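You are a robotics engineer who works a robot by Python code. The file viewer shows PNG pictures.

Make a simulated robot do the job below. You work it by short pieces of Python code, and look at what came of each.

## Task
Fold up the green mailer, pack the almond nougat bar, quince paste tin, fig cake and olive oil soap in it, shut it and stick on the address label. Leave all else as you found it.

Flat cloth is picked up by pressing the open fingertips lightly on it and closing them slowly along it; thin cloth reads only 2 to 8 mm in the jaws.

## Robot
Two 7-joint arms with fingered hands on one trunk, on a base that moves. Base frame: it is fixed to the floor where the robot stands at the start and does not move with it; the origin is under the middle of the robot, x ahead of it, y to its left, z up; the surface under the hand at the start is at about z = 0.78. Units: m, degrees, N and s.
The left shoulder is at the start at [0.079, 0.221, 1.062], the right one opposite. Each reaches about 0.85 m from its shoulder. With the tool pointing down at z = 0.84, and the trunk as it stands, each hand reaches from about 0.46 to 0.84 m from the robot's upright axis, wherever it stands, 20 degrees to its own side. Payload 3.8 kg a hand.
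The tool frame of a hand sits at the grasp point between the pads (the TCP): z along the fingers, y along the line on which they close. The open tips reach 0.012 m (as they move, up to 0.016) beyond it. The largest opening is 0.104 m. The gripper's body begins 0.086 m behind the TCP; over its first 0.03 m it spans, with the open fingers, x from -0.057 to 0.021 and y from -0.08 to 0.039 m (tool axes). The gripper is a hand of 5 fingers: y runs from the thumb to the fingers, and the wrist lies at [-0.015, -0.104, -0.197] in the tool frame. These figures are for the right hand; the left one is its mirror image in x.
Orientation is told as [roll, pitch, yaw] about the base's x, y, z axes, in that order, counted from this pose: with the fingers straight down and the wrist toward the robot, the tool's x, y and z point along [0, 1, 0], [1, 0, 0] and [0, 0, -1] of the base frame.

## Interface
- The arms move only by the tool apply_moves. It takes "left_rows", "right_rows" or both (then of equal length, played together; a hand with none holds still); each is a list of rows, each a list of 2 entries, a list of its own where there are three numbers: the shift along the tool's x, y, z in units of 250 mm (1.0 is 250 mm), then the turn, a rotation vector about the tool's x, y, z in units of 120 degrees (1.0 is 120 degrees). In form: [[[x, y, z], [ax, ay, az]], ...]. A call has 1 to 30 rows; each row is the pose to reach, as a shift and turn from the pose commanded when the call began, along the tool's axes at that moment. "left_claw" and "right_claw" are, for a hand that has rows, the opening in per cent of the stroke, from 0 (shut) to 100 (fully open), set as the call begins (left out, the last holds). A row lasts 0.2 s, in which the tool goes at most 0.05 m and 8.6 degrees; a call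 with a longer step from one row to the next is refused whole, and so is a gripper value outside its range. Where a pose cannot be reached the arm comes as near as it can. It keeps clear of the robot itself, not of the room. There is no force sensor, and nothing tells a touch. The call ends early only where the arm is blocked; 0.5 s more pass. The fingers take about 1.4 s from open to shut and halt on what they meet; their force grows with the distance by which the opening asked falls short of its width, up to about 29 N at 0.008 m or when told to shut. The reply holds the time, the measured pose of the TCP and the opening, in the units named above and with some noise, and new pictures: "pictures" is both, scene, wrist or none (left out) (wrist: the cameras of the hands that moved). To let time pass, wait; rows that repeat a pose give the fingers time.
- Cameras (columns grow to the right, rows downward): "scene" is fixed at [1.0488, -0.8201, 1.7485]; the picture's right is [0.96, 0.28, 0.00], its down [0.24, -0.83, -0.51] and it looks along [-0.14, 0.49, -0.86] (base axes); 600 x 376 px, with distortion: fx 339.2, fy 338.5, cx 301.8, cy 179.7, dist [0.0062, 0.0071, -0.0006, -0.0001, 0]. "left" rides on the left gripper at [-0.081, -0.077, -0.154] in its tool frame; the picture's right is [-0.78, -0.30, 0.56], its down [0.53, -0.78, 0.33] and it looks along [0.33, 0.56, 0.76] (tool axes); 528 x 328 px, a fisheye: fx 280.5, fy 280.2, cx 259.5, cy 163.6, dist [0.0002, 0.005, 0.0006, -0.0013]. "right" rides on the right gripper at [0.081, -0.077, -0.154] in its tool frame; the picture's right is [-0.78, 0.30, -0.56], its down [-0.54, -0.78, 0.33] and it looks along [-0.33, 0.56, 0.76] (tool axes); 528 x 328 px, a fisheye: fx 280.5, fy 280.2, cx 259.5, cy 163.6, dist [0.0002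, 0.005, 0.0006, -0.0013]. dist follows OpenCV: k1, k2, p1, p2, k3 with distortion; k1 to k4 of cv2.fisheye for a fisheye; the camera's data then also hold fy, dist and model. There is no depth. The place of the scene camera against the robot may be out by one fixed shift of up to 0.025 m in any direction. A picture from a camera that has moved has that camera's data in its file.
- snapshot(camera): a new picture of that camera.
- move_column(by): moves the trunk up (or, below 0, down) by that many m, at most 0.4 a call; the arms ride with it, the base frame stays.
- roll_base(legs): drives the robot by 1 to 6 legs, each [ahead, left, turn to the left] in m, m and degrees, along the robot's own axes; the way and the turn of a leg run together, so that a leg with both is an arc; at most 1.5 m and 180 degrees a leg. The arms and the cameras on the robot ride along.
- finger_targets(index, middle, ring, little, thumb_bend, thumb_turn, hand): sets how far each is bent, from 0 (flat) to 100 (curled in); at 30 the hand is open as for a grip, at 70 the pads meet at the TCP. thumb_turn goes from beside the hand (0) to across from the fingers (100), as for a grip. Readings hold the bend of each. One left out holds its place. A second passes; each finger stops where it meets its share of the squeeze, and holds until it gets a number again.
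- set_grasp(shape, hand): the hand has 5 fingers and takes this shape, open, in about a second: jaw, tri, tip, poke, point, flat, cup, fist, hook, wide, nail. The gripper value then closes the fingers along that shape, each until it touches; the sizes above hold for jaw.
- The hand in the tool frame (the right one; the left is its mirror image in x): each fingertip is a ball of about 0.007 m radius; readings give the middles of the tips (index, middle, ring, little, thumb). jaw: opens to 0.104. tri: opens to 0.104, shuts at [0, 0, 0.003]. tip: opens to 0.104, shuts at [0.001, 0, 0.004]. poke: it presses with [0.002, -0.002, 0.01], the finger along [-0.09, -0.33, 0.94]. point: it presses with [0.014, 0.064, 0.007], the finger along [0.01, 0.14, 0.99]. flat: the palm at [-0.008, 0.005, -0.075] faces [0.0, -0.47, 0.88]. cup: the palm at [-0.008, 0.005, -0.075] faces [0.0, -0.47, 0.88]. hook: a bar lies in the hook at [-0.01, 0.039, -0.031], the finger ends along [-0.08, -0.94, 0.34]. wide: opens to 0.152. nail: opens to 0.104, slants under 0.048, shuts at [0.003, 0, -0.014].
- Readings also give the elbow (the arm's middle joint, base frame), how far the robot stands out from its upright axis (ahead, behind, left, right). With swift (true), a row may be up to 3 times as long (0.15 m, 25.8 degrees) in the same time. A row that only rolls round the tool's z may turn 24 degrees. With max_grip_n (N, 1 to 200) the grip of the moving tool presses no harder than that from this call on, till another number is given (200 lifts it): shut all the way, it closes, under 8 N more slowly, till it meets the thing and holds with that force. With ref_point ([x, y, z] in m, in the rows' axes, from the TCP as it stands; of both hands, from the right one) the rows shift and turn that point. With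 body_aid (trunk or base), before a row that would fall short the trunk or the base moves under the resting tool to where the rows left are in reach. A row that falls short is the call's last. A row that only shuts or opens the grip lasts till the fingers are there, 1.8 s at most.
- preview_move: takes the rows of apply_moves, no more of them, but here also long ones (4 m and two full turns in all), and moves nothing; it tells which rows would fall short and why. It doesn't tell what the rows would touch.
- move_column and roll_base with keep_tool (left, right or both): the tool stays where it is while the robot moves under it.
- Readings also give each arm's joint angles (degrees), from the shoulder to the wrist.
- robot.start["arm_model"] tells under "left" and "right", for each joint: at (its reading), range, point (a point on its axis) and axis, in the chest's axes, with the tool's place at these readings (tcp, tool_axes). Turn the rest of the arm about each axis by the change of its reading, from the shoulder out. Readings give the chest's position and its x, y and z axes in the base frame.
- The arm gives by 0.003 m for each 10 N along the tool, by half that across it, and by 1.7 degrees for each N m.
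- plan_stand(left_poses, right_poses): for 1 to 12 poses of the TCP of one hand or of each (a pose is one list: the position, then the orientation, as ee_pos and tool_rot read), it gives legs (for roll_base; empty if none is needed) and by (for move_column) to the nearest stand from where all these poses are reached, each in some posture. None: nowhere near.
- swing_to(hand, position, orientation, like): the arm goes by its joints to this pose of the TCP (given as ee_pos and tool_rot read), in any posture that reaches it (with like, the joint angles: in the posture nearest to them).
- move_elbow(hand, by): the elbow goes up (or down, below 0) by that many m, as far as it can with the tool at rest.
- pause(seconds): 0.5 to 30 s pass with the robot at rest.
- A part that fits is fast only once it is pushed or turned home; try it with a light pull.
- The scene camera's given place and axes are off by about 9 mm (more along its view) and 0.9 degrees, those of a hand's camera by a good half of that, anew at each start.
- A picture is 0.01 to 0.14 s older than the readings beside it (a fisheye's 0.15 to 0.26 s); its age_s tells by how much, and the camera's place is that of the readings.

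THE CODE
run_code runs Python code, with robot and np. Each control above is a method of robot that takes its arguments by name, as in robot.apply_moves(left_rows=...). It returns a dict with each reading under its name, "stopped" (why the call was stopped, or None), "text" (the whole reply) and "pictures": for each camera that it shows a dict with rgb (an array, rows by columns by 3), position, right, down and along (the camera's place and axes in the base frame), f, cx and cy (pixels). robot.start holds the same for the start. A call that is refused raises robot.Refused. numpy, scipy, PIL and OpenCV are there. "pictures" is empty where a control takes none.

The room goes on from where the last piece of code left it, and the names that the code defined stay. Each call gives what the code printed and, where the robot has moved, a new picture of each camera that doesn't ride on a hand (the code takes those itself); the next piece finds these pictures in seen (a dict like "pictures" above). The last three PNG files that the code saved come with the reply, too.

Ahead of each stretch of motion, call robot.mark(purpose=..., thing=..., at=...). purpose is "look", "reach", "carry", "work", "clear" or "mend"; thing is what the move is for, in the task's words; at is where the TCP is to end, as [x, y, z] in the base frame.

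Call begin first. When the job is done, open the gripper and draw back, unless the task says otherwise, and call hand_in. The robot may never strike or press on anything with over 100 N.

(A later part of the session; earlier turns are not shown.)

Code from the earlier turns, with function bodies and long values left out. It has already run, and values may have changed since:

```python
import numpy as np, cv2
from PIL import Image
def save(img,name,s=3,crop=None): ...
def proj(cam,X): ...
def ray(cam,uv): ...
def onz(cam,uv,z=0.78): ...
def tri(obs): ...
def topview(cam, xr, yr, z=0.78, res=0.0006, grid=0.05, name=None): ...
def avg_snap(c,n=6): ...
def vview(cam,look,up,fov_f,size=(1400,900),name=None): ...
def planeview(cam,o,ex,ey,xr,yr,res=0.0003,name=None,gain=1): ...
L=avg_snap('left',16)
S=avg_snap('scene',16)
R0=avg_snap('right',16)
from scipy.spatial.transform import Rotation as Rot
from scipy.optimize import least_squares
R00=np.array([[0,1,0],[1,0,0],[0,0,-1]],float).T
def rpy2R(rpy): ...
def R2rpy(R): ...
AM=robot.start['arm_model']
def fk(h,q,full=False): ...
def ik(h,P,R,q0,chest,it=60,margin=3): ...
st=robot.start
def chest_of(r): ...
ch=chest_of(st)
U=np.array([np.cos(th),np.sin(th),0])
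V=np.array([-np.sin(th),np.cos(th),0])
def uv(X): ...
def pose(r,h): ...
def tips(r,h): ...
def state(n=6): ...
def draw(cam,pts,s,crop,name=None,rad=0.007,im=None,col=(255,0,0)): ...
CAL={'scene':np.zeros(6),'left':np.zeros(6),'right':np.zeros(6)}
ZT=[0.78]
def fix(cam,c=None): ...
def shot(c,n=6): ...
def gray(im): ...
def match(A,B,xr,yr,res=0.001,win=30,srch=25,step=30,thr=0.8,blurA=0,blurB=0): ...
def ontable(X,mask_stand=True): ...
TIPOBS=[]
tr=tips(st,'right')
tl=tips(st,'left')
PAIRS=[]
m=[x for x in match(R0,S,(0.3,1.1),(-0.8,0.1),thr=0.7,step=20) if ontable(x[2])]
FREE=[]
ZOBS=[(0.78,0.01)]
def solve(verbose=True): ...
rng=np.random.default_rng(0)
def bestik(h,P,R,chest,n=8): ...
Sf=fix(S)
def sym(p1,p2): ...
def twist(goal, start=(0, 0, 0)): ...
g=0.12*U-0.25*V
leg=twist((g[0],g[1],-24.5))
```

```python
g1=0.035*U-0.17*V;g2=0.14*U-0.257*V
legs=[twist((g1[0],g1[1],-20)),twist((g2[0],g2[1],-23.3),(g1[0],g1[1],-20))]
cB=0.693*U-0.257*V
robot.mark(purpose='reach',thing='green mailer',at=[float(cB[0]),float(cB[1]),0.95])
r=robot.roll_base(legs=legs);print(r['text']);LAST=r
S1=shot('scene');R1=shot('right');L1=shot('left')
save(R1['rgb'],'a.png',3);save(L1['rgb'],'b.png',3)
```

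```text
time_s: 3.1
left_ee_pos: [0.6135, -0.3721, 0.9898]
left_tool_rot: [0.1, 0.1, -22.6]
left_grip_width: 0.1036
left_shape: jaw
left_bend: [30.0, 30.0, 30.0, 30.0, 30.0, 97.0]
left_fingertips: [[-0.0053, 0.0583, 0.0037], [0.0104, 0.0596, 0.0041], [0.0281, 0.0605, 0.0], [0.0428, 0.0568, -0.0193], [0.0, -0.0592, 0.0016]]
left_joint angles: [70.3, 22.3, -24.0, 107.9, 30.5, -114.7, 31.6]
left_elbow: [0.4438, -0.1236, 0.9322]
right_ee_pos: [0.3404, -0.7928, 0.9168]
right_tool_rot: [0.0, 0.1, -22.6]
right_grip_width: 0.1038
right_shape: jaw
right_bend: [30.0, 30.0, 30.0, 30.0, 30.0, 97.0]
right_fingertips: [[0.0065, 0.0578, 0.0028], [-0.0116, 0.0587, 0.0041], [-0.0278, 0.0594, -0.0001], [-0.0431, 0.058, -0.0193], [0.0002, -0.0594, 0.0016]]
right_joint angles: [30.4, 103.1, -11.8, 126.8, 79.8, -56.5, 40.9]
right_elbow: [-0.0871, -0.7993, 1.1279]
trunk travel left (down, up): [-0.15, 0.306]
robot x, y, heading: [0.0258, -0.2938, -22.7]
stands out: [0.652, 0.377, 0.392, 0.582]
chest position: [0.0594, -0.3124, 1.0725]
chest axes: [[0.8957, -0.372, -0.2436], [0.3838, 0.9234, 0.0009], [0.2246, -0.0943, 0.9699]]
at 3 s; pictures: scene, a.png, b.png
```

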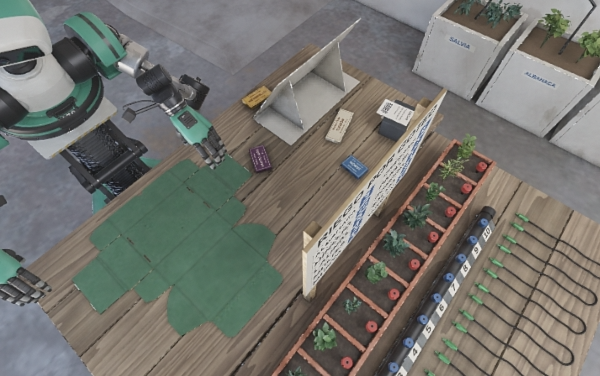

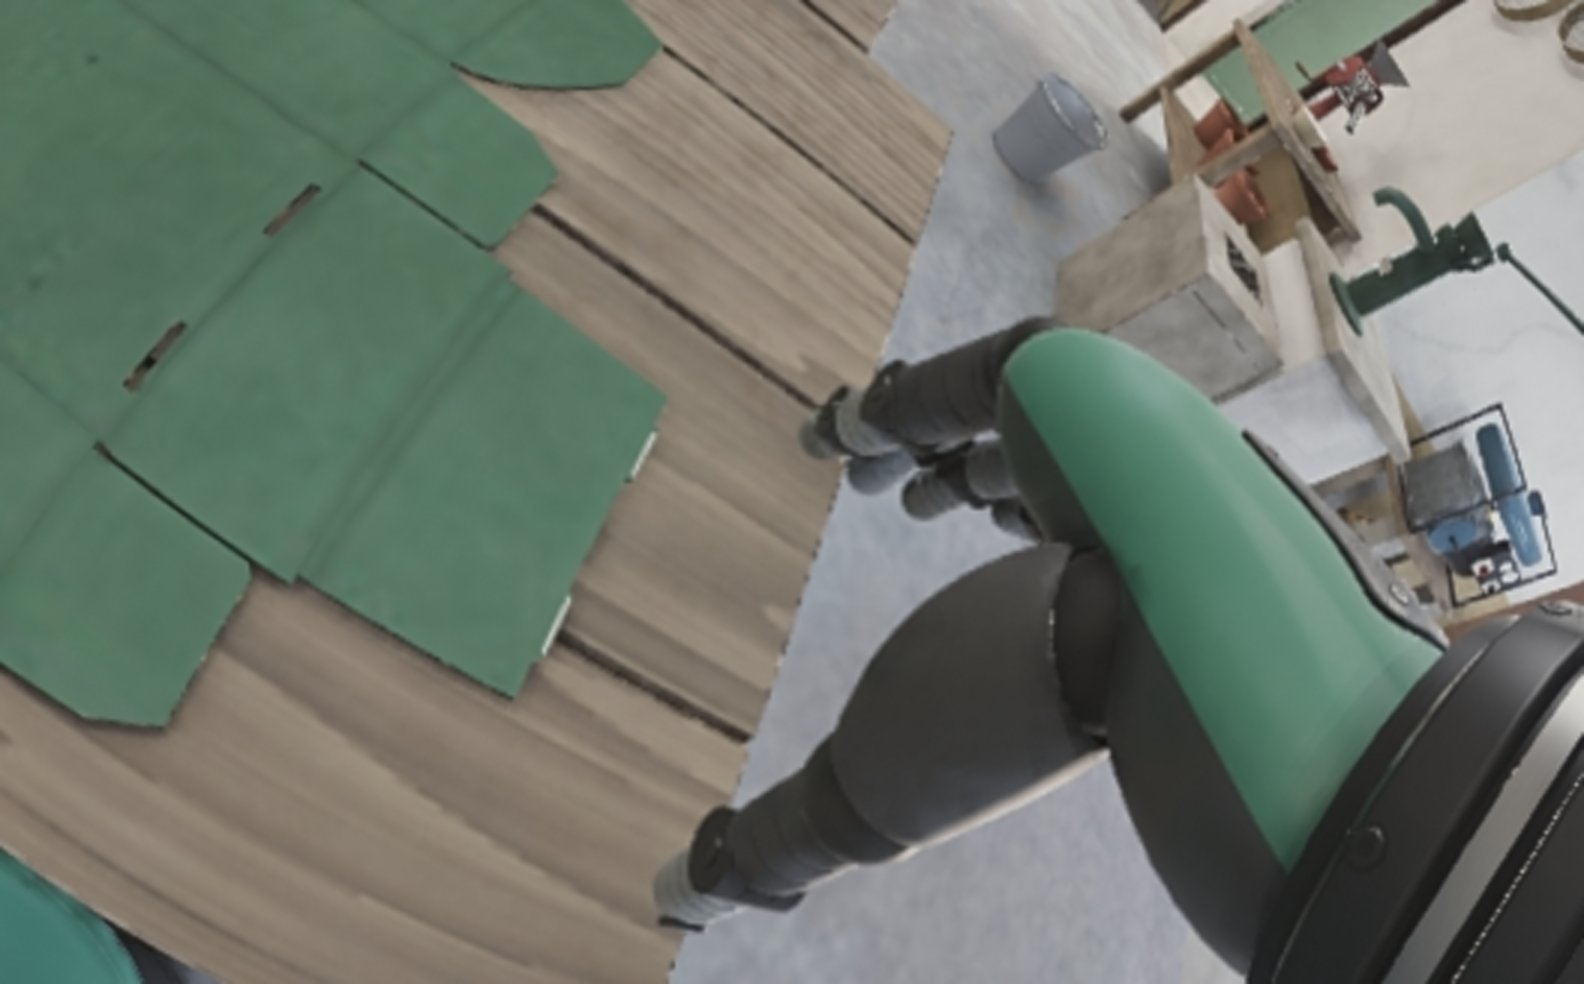

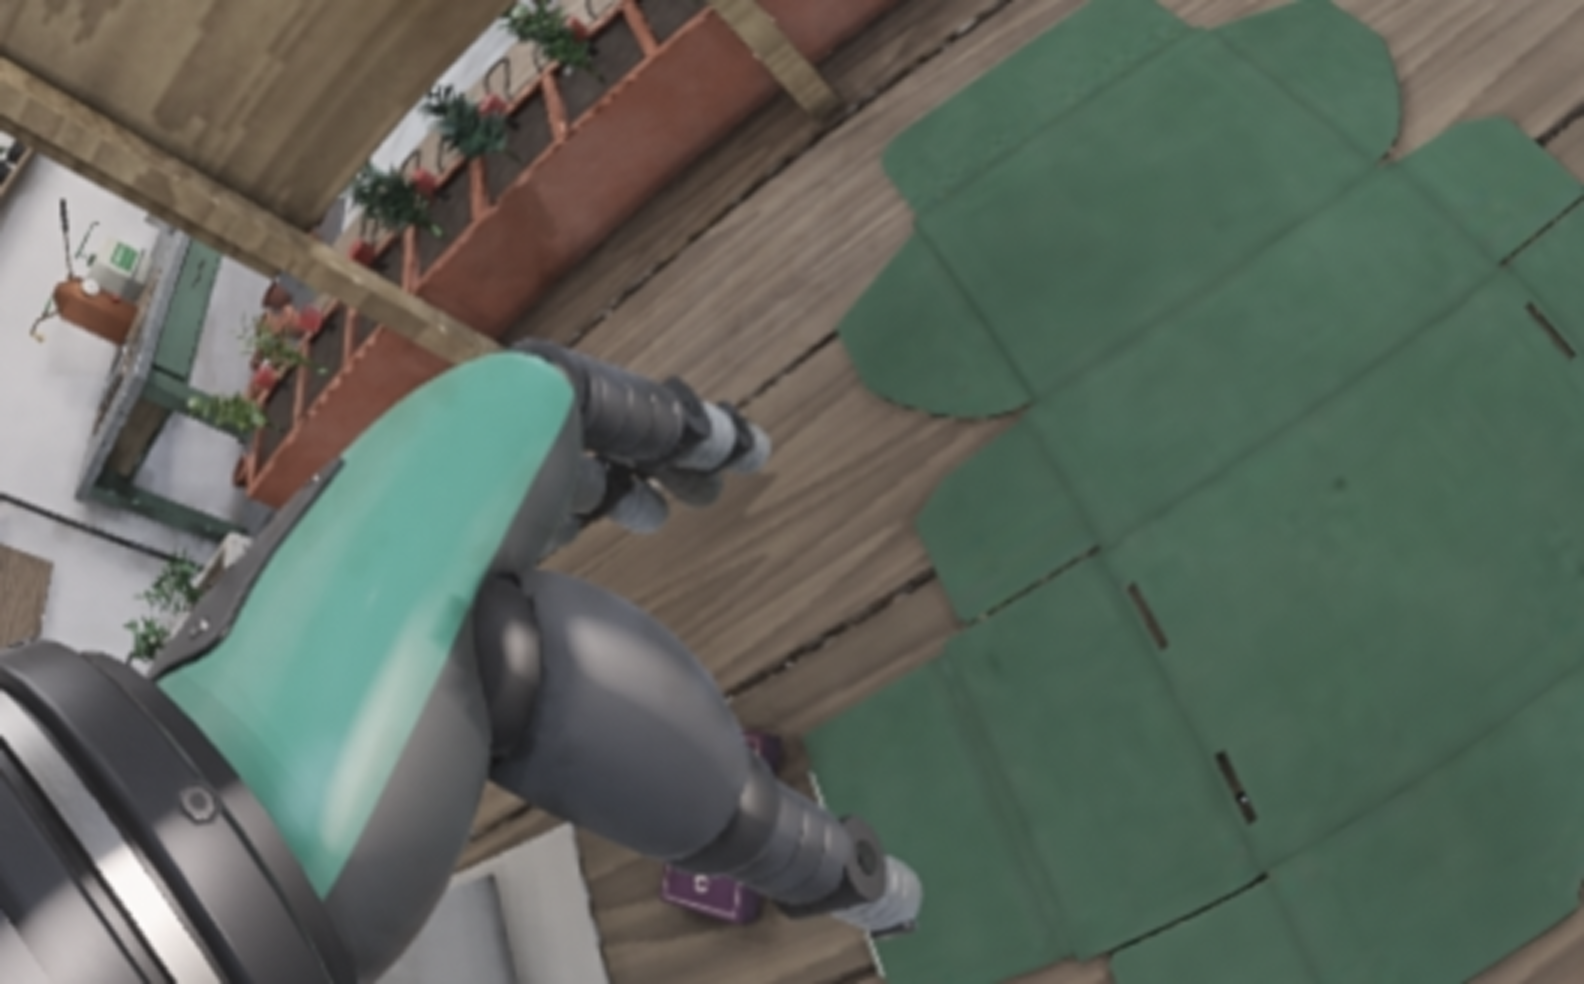

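```python
def handmask(cam):
    m=np.ones((328,528),np.uint8)
    if cam['name']=='right': cv2.fillPoly(m,[np.array([[255,130],[345,95],[420,135],[528,190],[528,328],[205,328],[205,285],[265,240],[285,190]])],0)
    if cam['name']=='left': cv2.fillPoly(m,[np.array([[265,140],[175,100],[100,150],[0,200],[0,328],[320,328],[320,285],[260,240],[235,190]])],0)
    q=dict(cam['raw'] if 'raw' in cam else cam)
    if cam['name']!='scene': q['rgb']=np.maximum(q['rgb'],1)*m[...,None]
    return q
th=np.radians(-24.5)
def addpair(A,B,thr=0.8,srch=14):
    m=[x for x in match(handmask(A),handmask(B),(0.25,1.1),(-0.95,0.1),thr=thr,step=14,win=20,srch=srch) if ontable(x[2])]
    if len(m)>3: PAIRS.append((A,B,np.array([x[0] for x in m]),np.array([x[1] for x in m])))
    return len(m)
for it in range(2):
    PAIRS.clear()
    print([addpair(a,b,srch=14 if it==0 else 5) for a,b in [(R0,S1),(R1,S1),(L1,S1),(R0,L1),(R1,L1)]])
    solve()
```

```text
[151, 90, 522, 81, 79]
x mm/mrad [ 8.600e+00 -2.450e+01 -1.660e+01 -9.700e+00 -1.170e+01 -1.670e+01
 -2.700e+00 -4.000e-01 -2.000e-01  6.200e+00  2.000e-01  9.000e+00
  1.800e+00  2.200e+00  6.000e-01  1.600e+00 -1.100e+00  4.200e+00
  7.795e+02]
sd [3.6 3.4 1.6 2.7 2.9 1.4 0.7 0.8 1.1 2.3 1.9 1.3 0.6 0.7 1.  2.1 1.5 1.2
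 0.9]
right scene 151 med mm 1.5 [-0.3  0.5]
right scene 90 med mm 2.0 [-1.2  0.5]
left scene 522 med mm 1.8 [ 1.1 -1. ]
right left 81 med mm 0.9 [ 0.2 -0.2]
right left 79 med mm 1.2 [ 1.  -0.5]
[(-0.2, -0.3), (0.1, -0.4), (-0.7, -0.4), (-0.1, -1.5), (0.9, 0.7), (0.4, 1.0), (1.4, -1.2), (0.6, -0.1), (-1.0, -0.3), (-1.7, -0.7), (-1.2, 0.2)]
[144, 275, 502, 88, 103]
x mm/mrad [ 8.700e+00 -2.240e+01 -2.080e+01 -8.000e+00 -1.020e+01 -1.790e+01
 -2.000e+00 -1.000e-01 -6.000e-01  8.700e+00 -2.400e+00  8.900e+00
  1.400e+00  2.700e+00  8.000e-01  3.700e+00  5.000e-01  3.300e+00
  7.791e+02]
sd [3.5 3.5 1.7 2.9 2.8 1.3 0.7 0.8 1.1 2.2 1.8 1.3 0.6 0.7 1.  2.  1.5 1.2
 0.8]
right scene 144 med mm 1.4 [-0.3  0.4]
right scene 275 med mm 1.8 [ 0.3 -0.1]
left scene 502 med mm 1.3 [ 0.7 -0.6]
right left 88 med mm 1.0 [ 0.5 -0.2]
right left 103 med mm 0.9 [ 0.5 -0.2]
[(-0.1, -0.3), (0.2, -0.4), (-0.6, -0.4), (0.0, -1.5), (1.0, 0.8), (0.4, 1.3), (1.5, -0.9), (0.7, 0.2), (-1.3, -0.3), (-1.8, -0.3), (-1.4, 0.6)]
at 3 s; pictures: none, as the robot has not moved
```

```python
im=topview(fix(S1),(0.25,1.05),(-0.95,0.05),ZT[0],0.0007,0)
cols=[(255,0,0),(0,0,255),(255,255,0),(255,0,255),(0,255,255)]
for (A,B,pa,pb),col in zip(PAIRS,cols):
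    a=onz(fix(A),pa,ZT[0]);b=onz(fix(B),pb,ZT[0])
    for x,y in zip(a,b):
        y=x+(y-x)*8
        f=lambda p:(int((0.05-p[1])/0.0007),int((1.05-p[0])/0.0007))
        cv2.line(im,f(x),f(y),col,1,cv2.LINE_AA);cv2.circle(im,f(x),2,col,-1)
Image.fromarray(im).save('a.png')
```

```text
at 3 s; pictures: a.png
```

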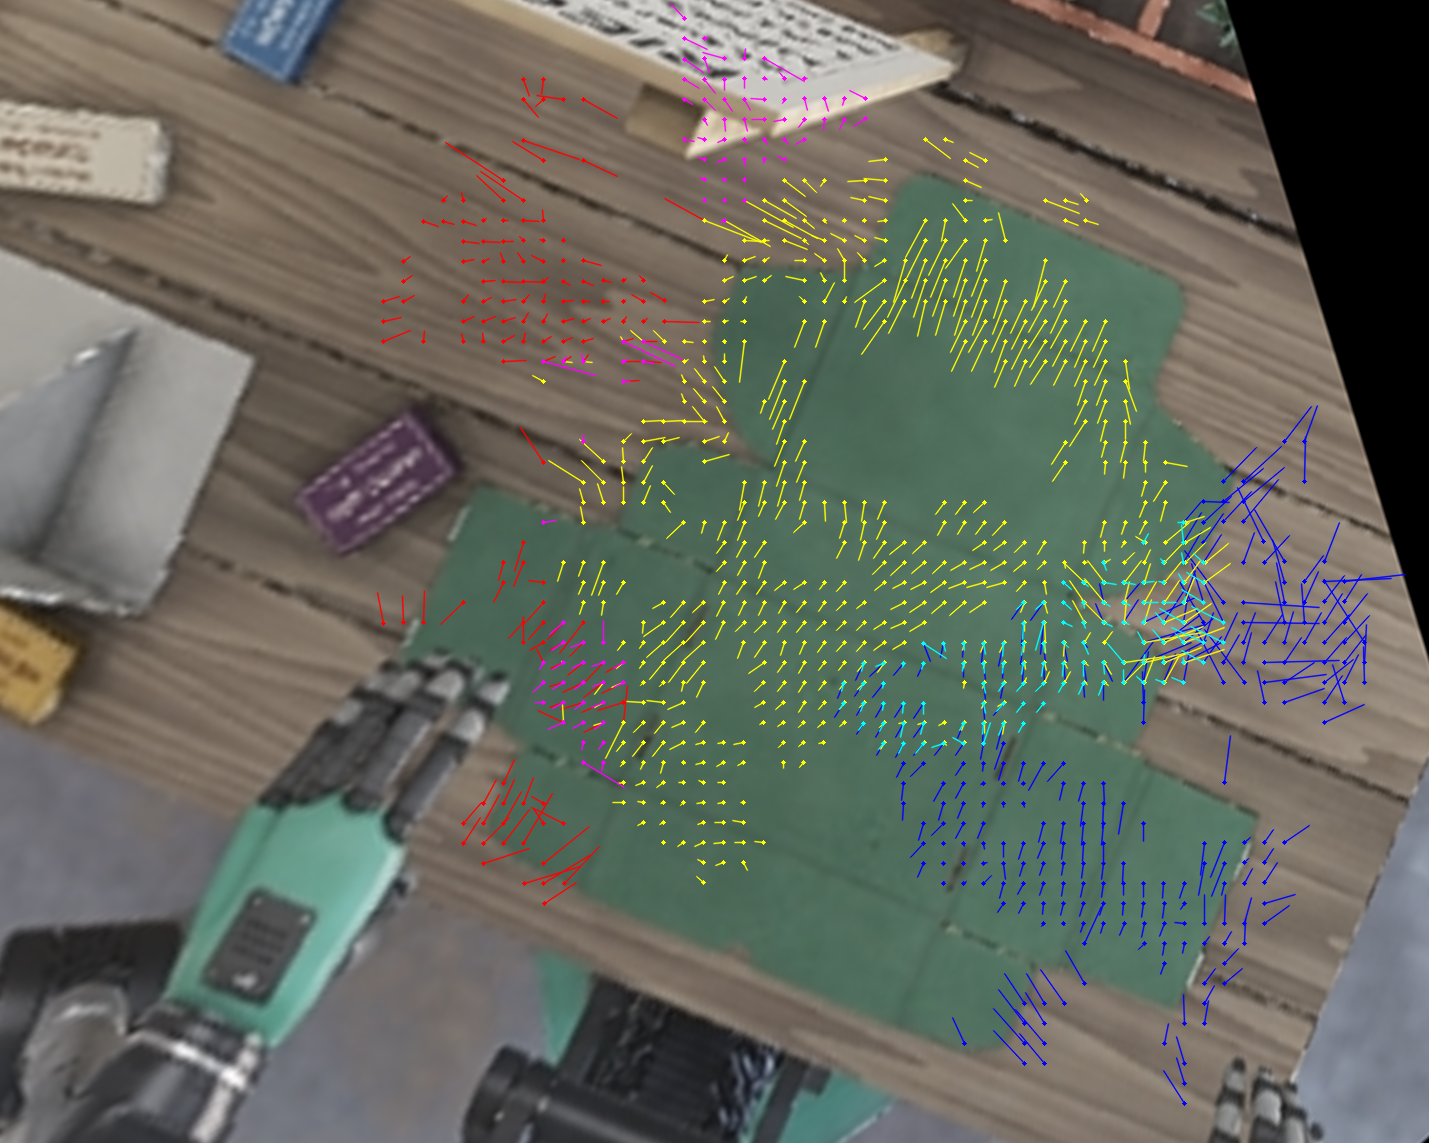

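```python
def greenfrac(X):
    p=proj(fix(S1),np.array(X)+np.array([[dx,dy,0] for dx in np.linspace(-.022,.022,7) for dy in np.linspace(-.022,.022,7)])).round().astype(int)
    c=S['rgb'][p[:,1].clip(0,375),p[:,0].clip(0,599)].astype(int);return np.mean(c[:,1]-c[:,0]>12)
P2=[]
for A,B,pa,pb in PAIRS:
    g=np.array([greenfrac(X) for X in onz(fix(A),pa,ZT[0])])
    for sel,k in ((g>0.97,1),(g<0.03,0)):
        if sel.sum()>3:P2.append((A,B,pa[sel],pb[sel],k))
TH=[0.002]
def solve(verbose=True):
    def res(x):
        C={'scene':x[:6],'left':x[6:12],'right':x[12:18]};z=x[18];o=[(x[19]-0.002)/0.002]
        o+=list(x[:3]/0.02)+list(x[3:6]/0.012)
        for k in (6,12): o+=list(x[k:k+3]/0.004)+list(x[k+3:k+6]/0.007)
        for zz,s in ZOBS:o.append((z-zz)/s)
        for cam,X,p,s in TIPOBS: o+=list((proj(fix(cam,C[cam['name']]),X)[0]-p)/s)
        for A,B,pa,pb,k in P2:
            d=(onz(fix(A,C[A['name']]),pa,z+k*x[19])-onz(fix(B,C[B['name']]),pb,z+k*x[19]))[:,:2]
            o+=list(d.ravel()/0.001*min(1,np.sqrt(15/len(pa))))
        for ob in FREE:
            X,e=tri([(fix(c,C[c['name']]),np.array(p)) for c,p in ob])
            for c,p in ob:o+=list((proj(fix(c,C[c['name']]),X)[0]-p)/0.8)
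        return np.array(o)
    x0=np.r_[CAL['scene'],CAL['left'],CAL['right'],ZT[0],TH[0]]
    s=least_squares(res,x0,loss='soft_l1',x_scale=0.01,f_scale=0.4)
    x=s.x;CAL.update(scene=x[:6],left=x[6:12],right=x[12:18]);ZT[0]=x[18];TH[0]=x[19]
    if verbose:
        np.set_printoptions(suppress=True,linewidth=160)
        print('x mm/mrad',(x*1000).round(1))
        for A,B,pa,pb,k in P2:
            z=ZT[0]+k*TH[0];d=(onz(fix(A),pa,z)-onz(fix(B),pb,z))[:,:2];print(A['name'],B['name'],k,len(pa),'med mm',np.median(np.linalg.norm(d,axis=1)).round(4)*1000,np.median(d,0).round(4)*1000)
        print([tuple((proj(fix(c),X)[0]-p).round(1).tolist()) for c,X,p,s in TIPOBS])
solve()
zb=ZT[0]+TH[0]
for nm,px in dict(FL=(745,253),FR=(367,568),BL=(938,425),BR=(562,772)).items():
    print(nm,onz(fix(S),(np.array(px)+.5)/6-.5+[60,140],zb))
print('L1',onz(fix(L1),(np.array([[1267,875],[1100,549],[1503,263]])+.5)/3-.5,zb))
print('R1',onz(fix(R1),(np.array([[96,443],[359,160]])+.5)/3-.5,zb))
print('R0',onz(fix(R0),(np.array([[696,733]])+.5)/3-.5,zb))
```

```text
x mm/mrad [  8.8 -22.  -17.2  -7.9 -12.1 -16.7  -3.9  -0.6   0.7   4.4   6.2   9.    2.3   0.8  -0.3  -4.5  -3.7   1.5 776.9   3.2]
right scene 1 32 med mm 0.9 [-0.5 -0. ]
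right scene 0 92 med mm 0.9 [0.4 0. ]
right scene 1 130 med mm 0.5 [0.4 0.1]
right scene 0 64 med mm 1.8 [-0.6  0.6]
left scene 1 332 med mm 0.5 [-0.1 -0.1]
left scene 0 27 med mm 1.6 [0.3 0. ]
right left 1 25 med mm 0.3 [ 0.  -0.2]
right left 0 62 med mm 0.7 [0.2 0.3]
right left 1 58 med mm 0.5 [ 0.1 -0.2]
right left 0 6 med mm 0.7 [-0.5  0.1]
[(-0.0, -0.1), (0.2, -0.2), (-0.7, -0.3), (-0.2, -1.2), (0.8, 0.2), (0.3, 0.7), (1.2, -1.4), (0.2, -0.3), (-0.4, 0.0), (-1.5, -0.6), (-1.1, 0.2)]
FL [[ 0.50144967 -0.38247923  0.78012004]]
FR [[ 0.40305545 -0.60997473  0.78012004]]
BL [[ 0.64995659 -0.44797965  0.78012004]]
BR [[ 0.55288625 -0.67440566  0.78012004]]
L1 [[ 0.4991912  -0.38515744  0.78012004]
 [ 0.64819145 -0.44902297  0.78012004]
 [ 0.55216463 -0.67448432  0.78012004]]
R1 [[ 0.40451669 -0.60806571  0.78012004]
 [ 0.55352561 -0.67359013  0.78012004]]
R0 [[ 0.49965946 -0.38648161  0.78012004]]
at 3 s; pictures: none, as the robot has not moved
```

```python
BOX=dict(o=np.array([0.5263,-0.5293,ZT[0]]),yaw=-23.1)
def Rb(): return Rot.from_euler('z',BOX['yaw'],degrees=True).as_matrix()
def B2W(p): return BOX['o']+np.asarray(p,float)@Rb().T
def W2B(p): return (np.asarray(p,float)-BOX['o'])@Rb()
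def bview(cam,ar,br,z=0.003,res=0.0005,grid=0.02,name=None,gain=1.0):
    cam=fix(cam)
    xs=np.arange(ar[1],ar[0],-res); ys=np.arange(br[1],br[0],-res)
    Y,X=np.meshgrid(ys,xs)
    q=proj(cam,B2W(np.c_[X.ravel(),Y.ravel(),np.full(X.size,z)])).reshape(X.shape+(2,)).astype(np.float32)
    im=np.ascontiguousarray(np.clip(cv2.remap(cam['rgb'],q[...,0],q[...,1],cv2.INTER_CUBIC)*gain,0,255).astype(np.uint8))
    if grid:
        for gx in np.arange(np.ceil(ar[0]/grid)*grid,ar[1],grid):
            r=int(round((ar[1]-gx)/res)); cv2.putText(im,'%d'%round(gx*1000),(2,r+4),0,0.4,(255,255,0),1)
            for gy in np.arange(np.ceil(br[0]/grid)*grid,br[1],grid):
                c=int(round((br[1]-gy)/res)); cv2.drawMarker(im,(c,r),(255,255,0),cv2.MARKER_CROSS,3,1)
        for gy in np.arange(np.ceil(br[0]/grid)*grid,br[1],grid):
            c=int(round((br[1]-gy)/res)); cv2.putText(im,'%d'%round(gy*1000),(c-14,12),0,0.4,(255,255,0),1)
    if name: Image.fromarray(im).save(name)
    return im
bview(S1,(-0.25,0.42),(-0.42,0.33),name='a.png',gain=1.3)
bview(R1,(-0.22,0.26),(-0.40,0.0),res=0.0004,name='b.png',gain=1.3)
bview(L1,(-0.18,0.42),(-0.2,0.32),res=0.0004,name='c.png',gain=1.5)
```

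```text
at 3 s; pictures: a.png, b.png, c.png
```

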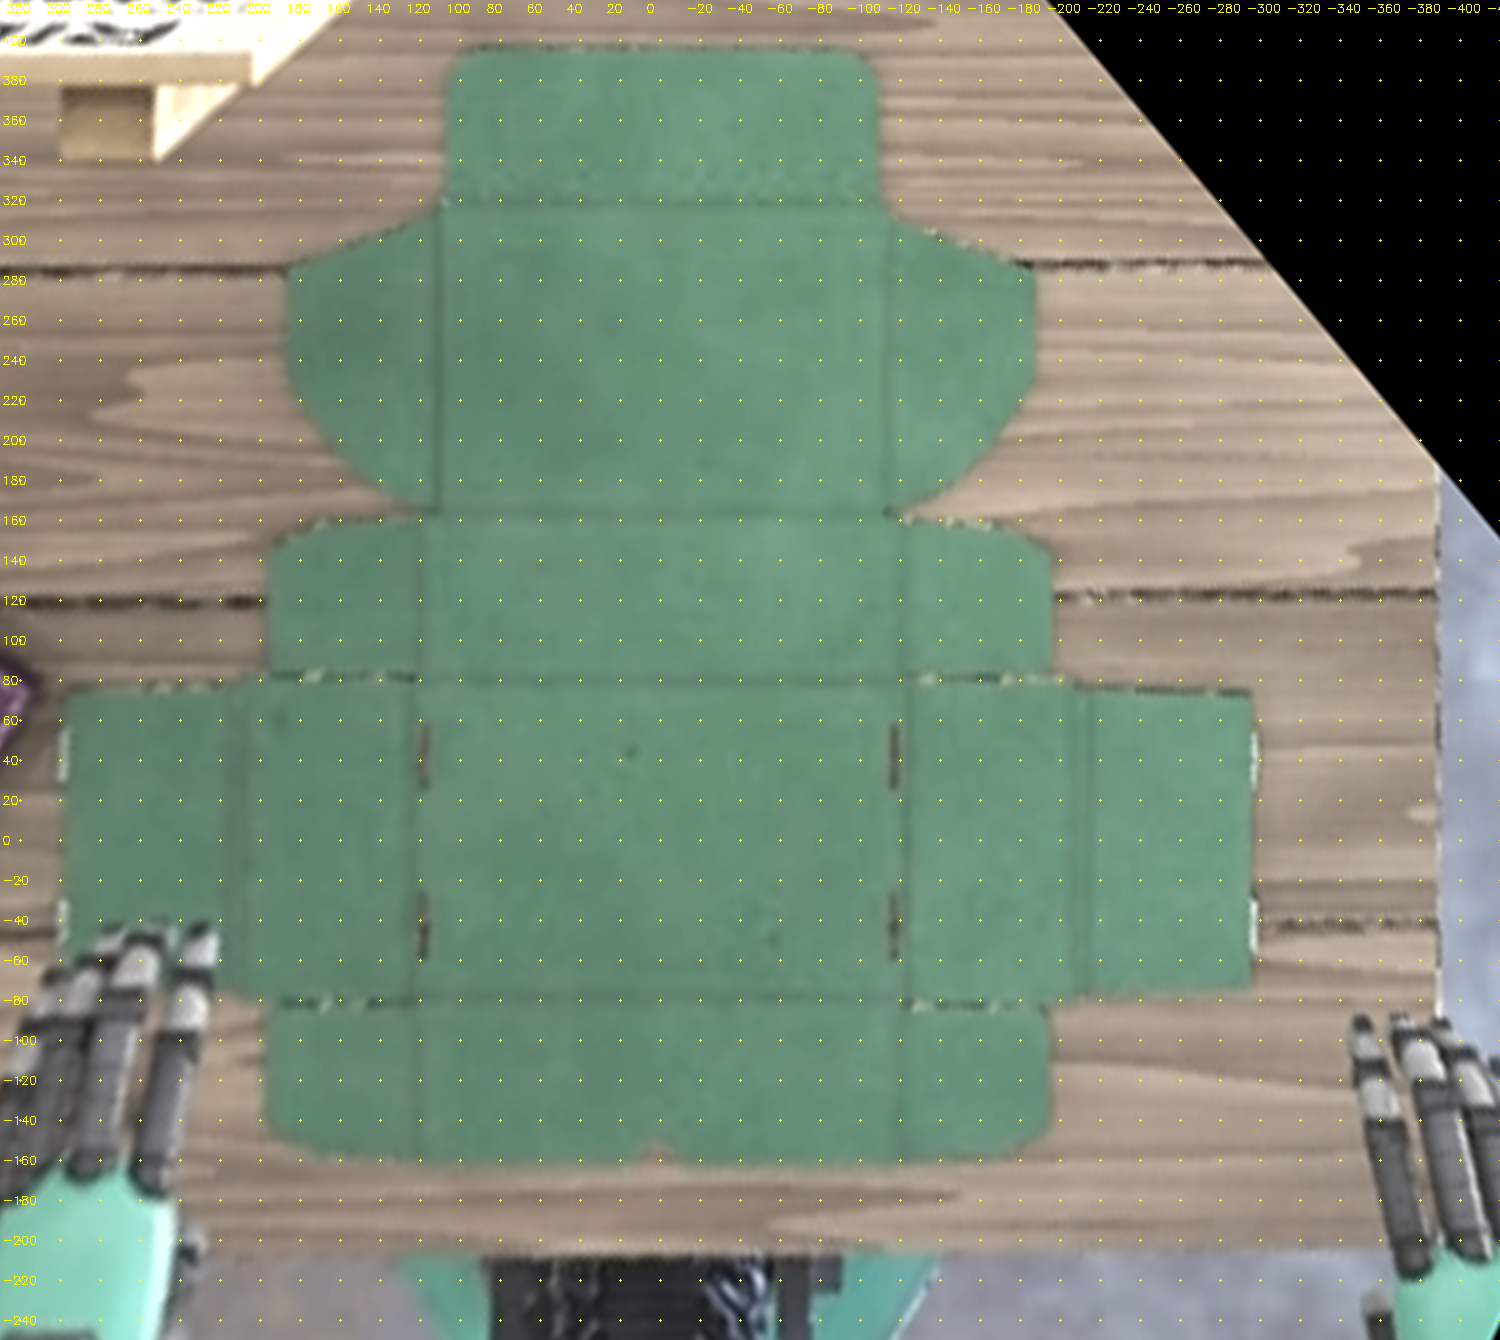

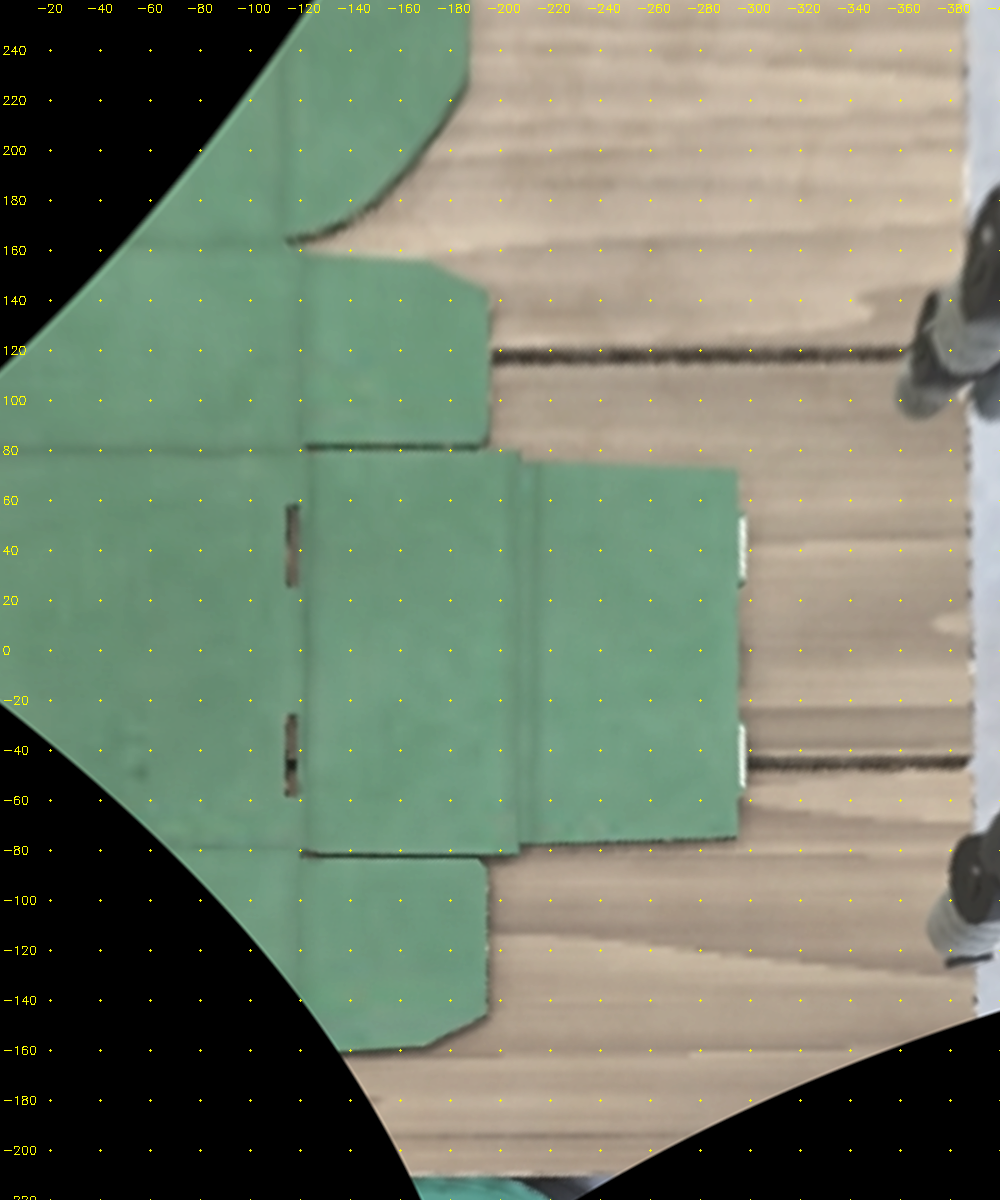

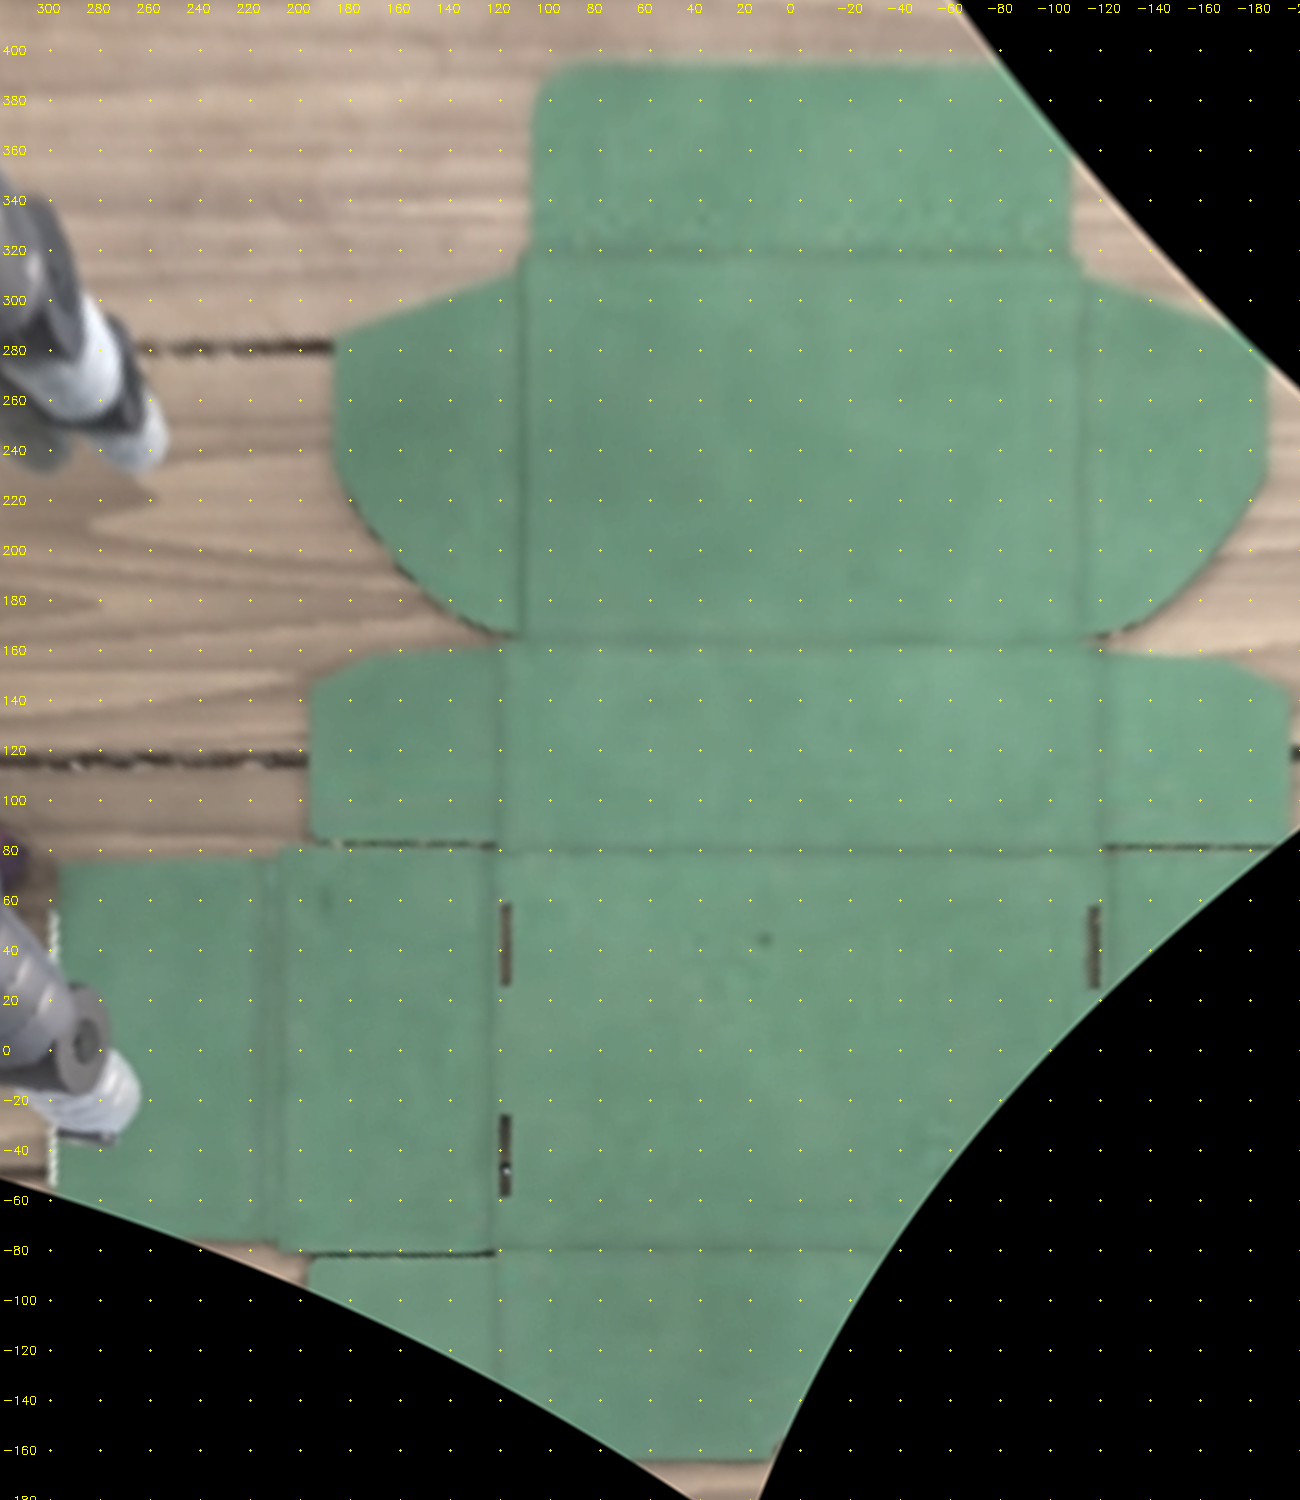

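```python
from scipy.spatial.transform import Slerp
CMD={h:pose(LAST,h) for h in ('left','right')}
def RB(roll=0,pitch=0,yaw=0):
    # box-frame orientation: pitch about own x-side axis first, then roll, then yaw
    return Rb()@Rot.from_euler('z',yaw,degrees=True).as_matrix()@Rot.from_euler('x',roll,degrees=True).as_matrix()@Rot.from_euler('y',pitch,degrees=True).as_matrix()@R00
def PB(p,R,off=(0,0,0)):
    # pose that puts tool point off at box point p (mm)
    return (B2W(np.array(p,float)/1000)-R@(np.array(off,float)/1000),R)
def densify(start,wps,step=0.04,ang=7.5,n=None,smooth=True):
    ps=[start[0]]+[w[0] for w in wps];Rs=Rot.from_matrix([start[1]]+[w[1] for w in wps])
    d=[max(np.linalg.norm(ps[i+1]-ps[i])/step,np.degrees((Rs[i].inv()*Rs[i+1]).magnitude())/ang,1e-6) for i in range(len(wps))]
    s=np.r_[0,np.cumsum(d)];N=max(int(np.ceil(s[-1]-1e-6)),1) if n is None else n
    t=np.linspace(0,s[-1],N+1)[1:];t[-1]=s[-1]
    if smooth and len(wps)>1:
        from scipy.interpolate import PchipInterpolator
        P_=B2W(PchipInterpolator(s,W2B(np.array(ps)))(t))
    else: P_=np.stack([np.interp(t,s,np.array(ps)[:,k]) for k in range(3)],1)
    R_=Slerp(s,Rs)(np.clip(t,0,s[-1])).as_matrix()
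    return list(zip(P_,R_))
def torows(start,seq):
    p0,R0_=start
    return [[(R0_.T@(p-p0)/0.25).tolist(),(Rot.from_matrix(R0_.T@R).as_rotvec(degrees=True)/120).tolist()] for p,R in seq]
def plan(left=None,right=None,step=0.04,ang=7.5,smooth=True):
    W={h:w for h,w in (('left',left),('right',right)) if w is not None}
    n=max(len(densify(CMD[h],w,step,ang,smooth=smooth)) for h,w in W.items())
    while True:
        Q={h:densify(CMD[h],w,step,ang,n,smooth) for h,w in W.items()}
        ok=all(np.linalg.norm(b[0]-a[0])<0.0495 and np.degrees(Rot.from_matrix(a[1].T@b[1]).magnitude())<8.5 for h in Q for a,b in zip([CMD[h]]+Q[h][:-1],Q[h]))
        if ok:return Q
        n+=1
def prev(left=None,right=None,**k):
    Q=plan(left,right,**k);n=len(next(iter(Q.values())))
    idx=np.unique(np.linspace(0,n-1,min(n,30)).round().astype(int))
    r=robot.preview_move(**{h+'_rows':torows(CMD[h],[Q[h][i] for i in idx]) for h in Q});print(n,'rows:',r['text']);return r
LOG=[]
def report(r,hs=('left','right')):
    for h in hs:
        p,R=pose(r,h);e=(p-CMD[h][0])@Rb()*1000;er=Rot.from_matrix(R@CMD[h][1].T).as_rotvec(degrees=True)@Rb()
        print(h,'tcp',(W2B(p)*1000).round(1),'err',e.round(1),er.round(1),'w',r[h+'_grip_width'],'bend',r[h+'_bend'],'q',r[h+'_joint angles'])
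        print('   tips',(W2B(tips(r,h))*1000).round(1).tolist())
    if r['stopped']:print('STOPPED',r['stopped'])
def note_state(r):
    global LAST
    LAST=r;LOG.append({k:v for k,v in r.items() if k!='pictures'})
def run(Q,lc=None,rc=None,quiet=False,**kw):
    n=len(next(iter(Q.values())));k=int(np.ceil(n/30));cuts=np.linspace(0,n,k+1).round().astype(int)
    for j in range(k):
        a={h+'_rows':torows(CMD[h],Q[h][cuts[j]:cuts[j+1]]) for h in Q}
        if j==0:
            if lc is not None:a['left_claw']=lc
            if rc is not None:a['right_claw']=rc
        r=robot.apply_moves(**a,**kw);note_state(r)
        for h in Q:CMD[h]=Q[h][cuts[j+1]-1]
        extra=[l for l in r['text'].split('\n') if not any(l.startswith(s) for s in ('time_s','left_','right_','trunk travel','robot x','stands out','chest'))]
        if extra:print('MSG',extra)
        bad=[h for h in Q if np.linalg.norm(pose(r,h)[0]-CMD[h][0])>0.012]
        if r['stopped'] or bad:
            report(r,list(Q));print('!! off',bad)
            for h in Q:CMD[h]=pose(r,h)
            raise RuntimeError('move fell short')
    if not quiet:report(r,list(Q))
    return r
def go(left=None,right=None,lc=None,rc=None,step=0.04,ang=7.5,smooth=True,quiet=False,**kw):
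    return run(plan(left,right,step,ang,smooth),lc,rc,quiet,**kw)
def mark(purpose,thing,ps):
    p=ps[0] if isinstance(ps,tuple) else ps
    robot.mark(purpose=purpose,thing=thing,at=[round(float(x),4) for x in p])
def grasp(shape,h):
    r=robot.set_grasp(shape=shape,hand=h);note_state(r);print(h,shape,r[h+'_bend'],(np.array(r[h+'_fingertips'])*1000).round(1).tolist(),r[h+'_grip_width']);return r
def fingers(h,**k):
    r=robot.finger_targets(hand=h,**k);note_state(r);print(h,r[h+'_bend'],(np.array(r[h+'_fingertips'])*1000).round(1).tolist());return r
print(W2B(CMD['left'][0]),W2B(CMD['right'][0]),W2B([*LAST['robot x, y, heading'][:2],0]))
lw=[PB((30,55,40),RB(yaw=-75))]
rw=[PB((-160,-60,50),RB(pitch=-20))]
prev(lw,rw)
prev([PB((30,55,12),RB(yaw=-90))],[PB((-150,-60,10),RB(pitch=-35))])
```

```text
[0.01853304 0.17880774 0.21285533] [-0.06761399 -0.31530843  0.13985533] [-0.55276605  0.02025324 -0.77694467]
11 rows: right hand would fall short: row 4, 5, 6, 7, 8, 9, 10, 11 (row 4: joint 4 at its end (1 is at the shoulder); short by 0.004 m and 0.0 degrees; the last pose is in reach with the trunk moved by 0.05 m; with body_aid the robot looks for a place from which the rows are in reach)
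left fingertips at the last pose, as now bent (base frame): [[0.562, -0.546, 0.813], [0.579, -0.55, 0.812], [0.595, -0.553, 0.816], [0.611, -0.552, 0.835], [0.584, -0.431, 0.814]]
right fingertips at the last pose, as now bent (base frame): [[0.409, -0.537, 0.844], [0.404, -0.553, 0.843], [0.396, -0.569, 0.847], [0.382, -0.579, 0.864], [0.305, -0.5, 0.805]]
13 rows: right hand would fall short: row 4, 5, 6, 7, 8, 9, 10, 11, 12, 13 (row 4: joint 4 at its end (1 is at the shoulder); short by 0.004 m and 1.0 degrees; another posture of the arm reaches the last pose; with body_aid the robot looks for a place from which the rows are in reach)
left fingertips at the last pose, as now bent (base frame): [[0.548, -0.541, 0.785], [0.563, -0.548, 0.784], [0.578, -0.556, 0.788], [0.593, -0.559, 0.807], [0.599, -0.435, 0.786]]
right fingertips at the last pose, as now bent (base frame): [[0.412, -0.539, 0.818], [0.407, -0.555, 0.817], [0.398, -0.57, 0.821], [0.381, -0.579, 0.835], [0.321, -0.507, 0.751]]
at 3 s; pictures: scene
```

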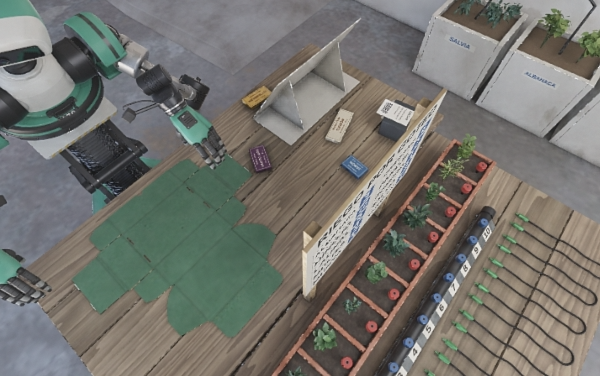

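```python
mark('reach','green mailer',rw[0])
r=robot.move_column(by=0.10,keep_tool='both');note_state(r);print(r['text'])
CMD={h:pose(r,h) for h in ('left','right')}
grasp('nail','right')
prev(lw,rw)
prev([PB((30,55,12),RB(yaw=-90))],[PB((-150,-60,10),RB(pitch=-35))])
Rn=shot('right');draw(Rn,tips(LAST,'right'),6,(190,80,400,328),'a.png')
```

```text
time_s: 5.5
left_ee_pos: [0.6153, -0.3711, 0.9886]
left_tool_rot: [0.0, 0.1, -22.5]
left_grip_width: 0.1036
left_shape: jaw
left_bend: [30.0, 30.0, 30.0, 30.0, 30.0, 97.0]
left_fingertips: [[-0.0053, 0.0583, 0.0037], [0.0104, 0.0596, 0.0041], [0.0281, 0.0605, 0.0], [0.0428, 0.0568, -0.0193], [0.0, -0.0592, 0.0016]]
left_joint angles: [51.5, 25.2, -28.4, 103.5, 26.1, -97.7, 31.5]
left_elbow: [0.3805, -0.0844, 0.9987]
right_ee_pos: [0.3411, -0.7911, 0.915]
right_tool_rot: [0.0, 0.1, -22.6]
right_grip_width: 0.1038
right_shape: jaw
right_bend: [30.0, 30.0, 30.0, 30.0, 30.0, 97.0]
right_fingertips: [[0.0065, 0.0578, 0.0028], [-0.0116, 0.0587, 0.0041], [-0.0278, 0.0594, -0.0001], [-0.0431, 0.058, -0.0193], [0.0002, -0.0594, 0.0016]]
right_joint angles: [18.3, 75.4, -15.5, 119.2, 54.9, -63.2, 36.5]
right_elbow: [-0.0884, -0.7925, 1.0991]
trunk travel left (down, up): [-0.25, 0.206]
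robot x, y, heading: [0.0257, -0.2934, -22.7]
stands out: [0.652, 0.377, 0.407, 0.576]
chest position: [0.0259, -0.297, 1.1752]
chest axes: [[0.9173, -0.381, -0.1154], [0.3836, 0.9235, 0.0001], [0.1066, -0.0444, 0.9933]]
right nail [31.0, 90.0, 92.0, 92.0, 30.0, 97.0] [[-1.1, 55.8, 3.7], [-9.0, -3.2, -43.1], [-24.6, -8.0, -51.1], [-35.1, -9.2, -54.6], [0.2, -59.4, 1.6]] 0.1016
11 rows: every row is in reach
left fingertips at the last pose, as now bent (base frame): [[0.56, -0.547, 0.814], [0.577, -0.55, 0.813], [0.593, -0.554, 0.817], [0.609, -0.553, 0.836], [0.583, -0.432, 0.815]]
right fingertips at the last pose, as now bent (base frame): [[0.404, -0.544, 0.845], [0.335, -0.524, 0.868], [0.322, -0.536, 0.874], [0.316, -0.545, 0.877], [0.305, -0.501, 0.807]]
13 rows: every row is in reach
left fingertips at the last pose, as now bent (base frame): [[0.546, -0.541, 0.786], [0.561, -0.549, 0.785], [0.576, -0.556, 0.789], [0.591, -0.56, 0.808], [0.597, -0.436, 0.787]]
right fingertips at the last pose, as now bent (base frame): [[0.408, -0.545, 0.818], [0.336, -0.524, 0.822], [0.321, -0.536, 0.826], [0.314, -0.545, 0.829], [0.321, -0.508, 0.753]]
at 6 s; pictures: scene, a.png
```

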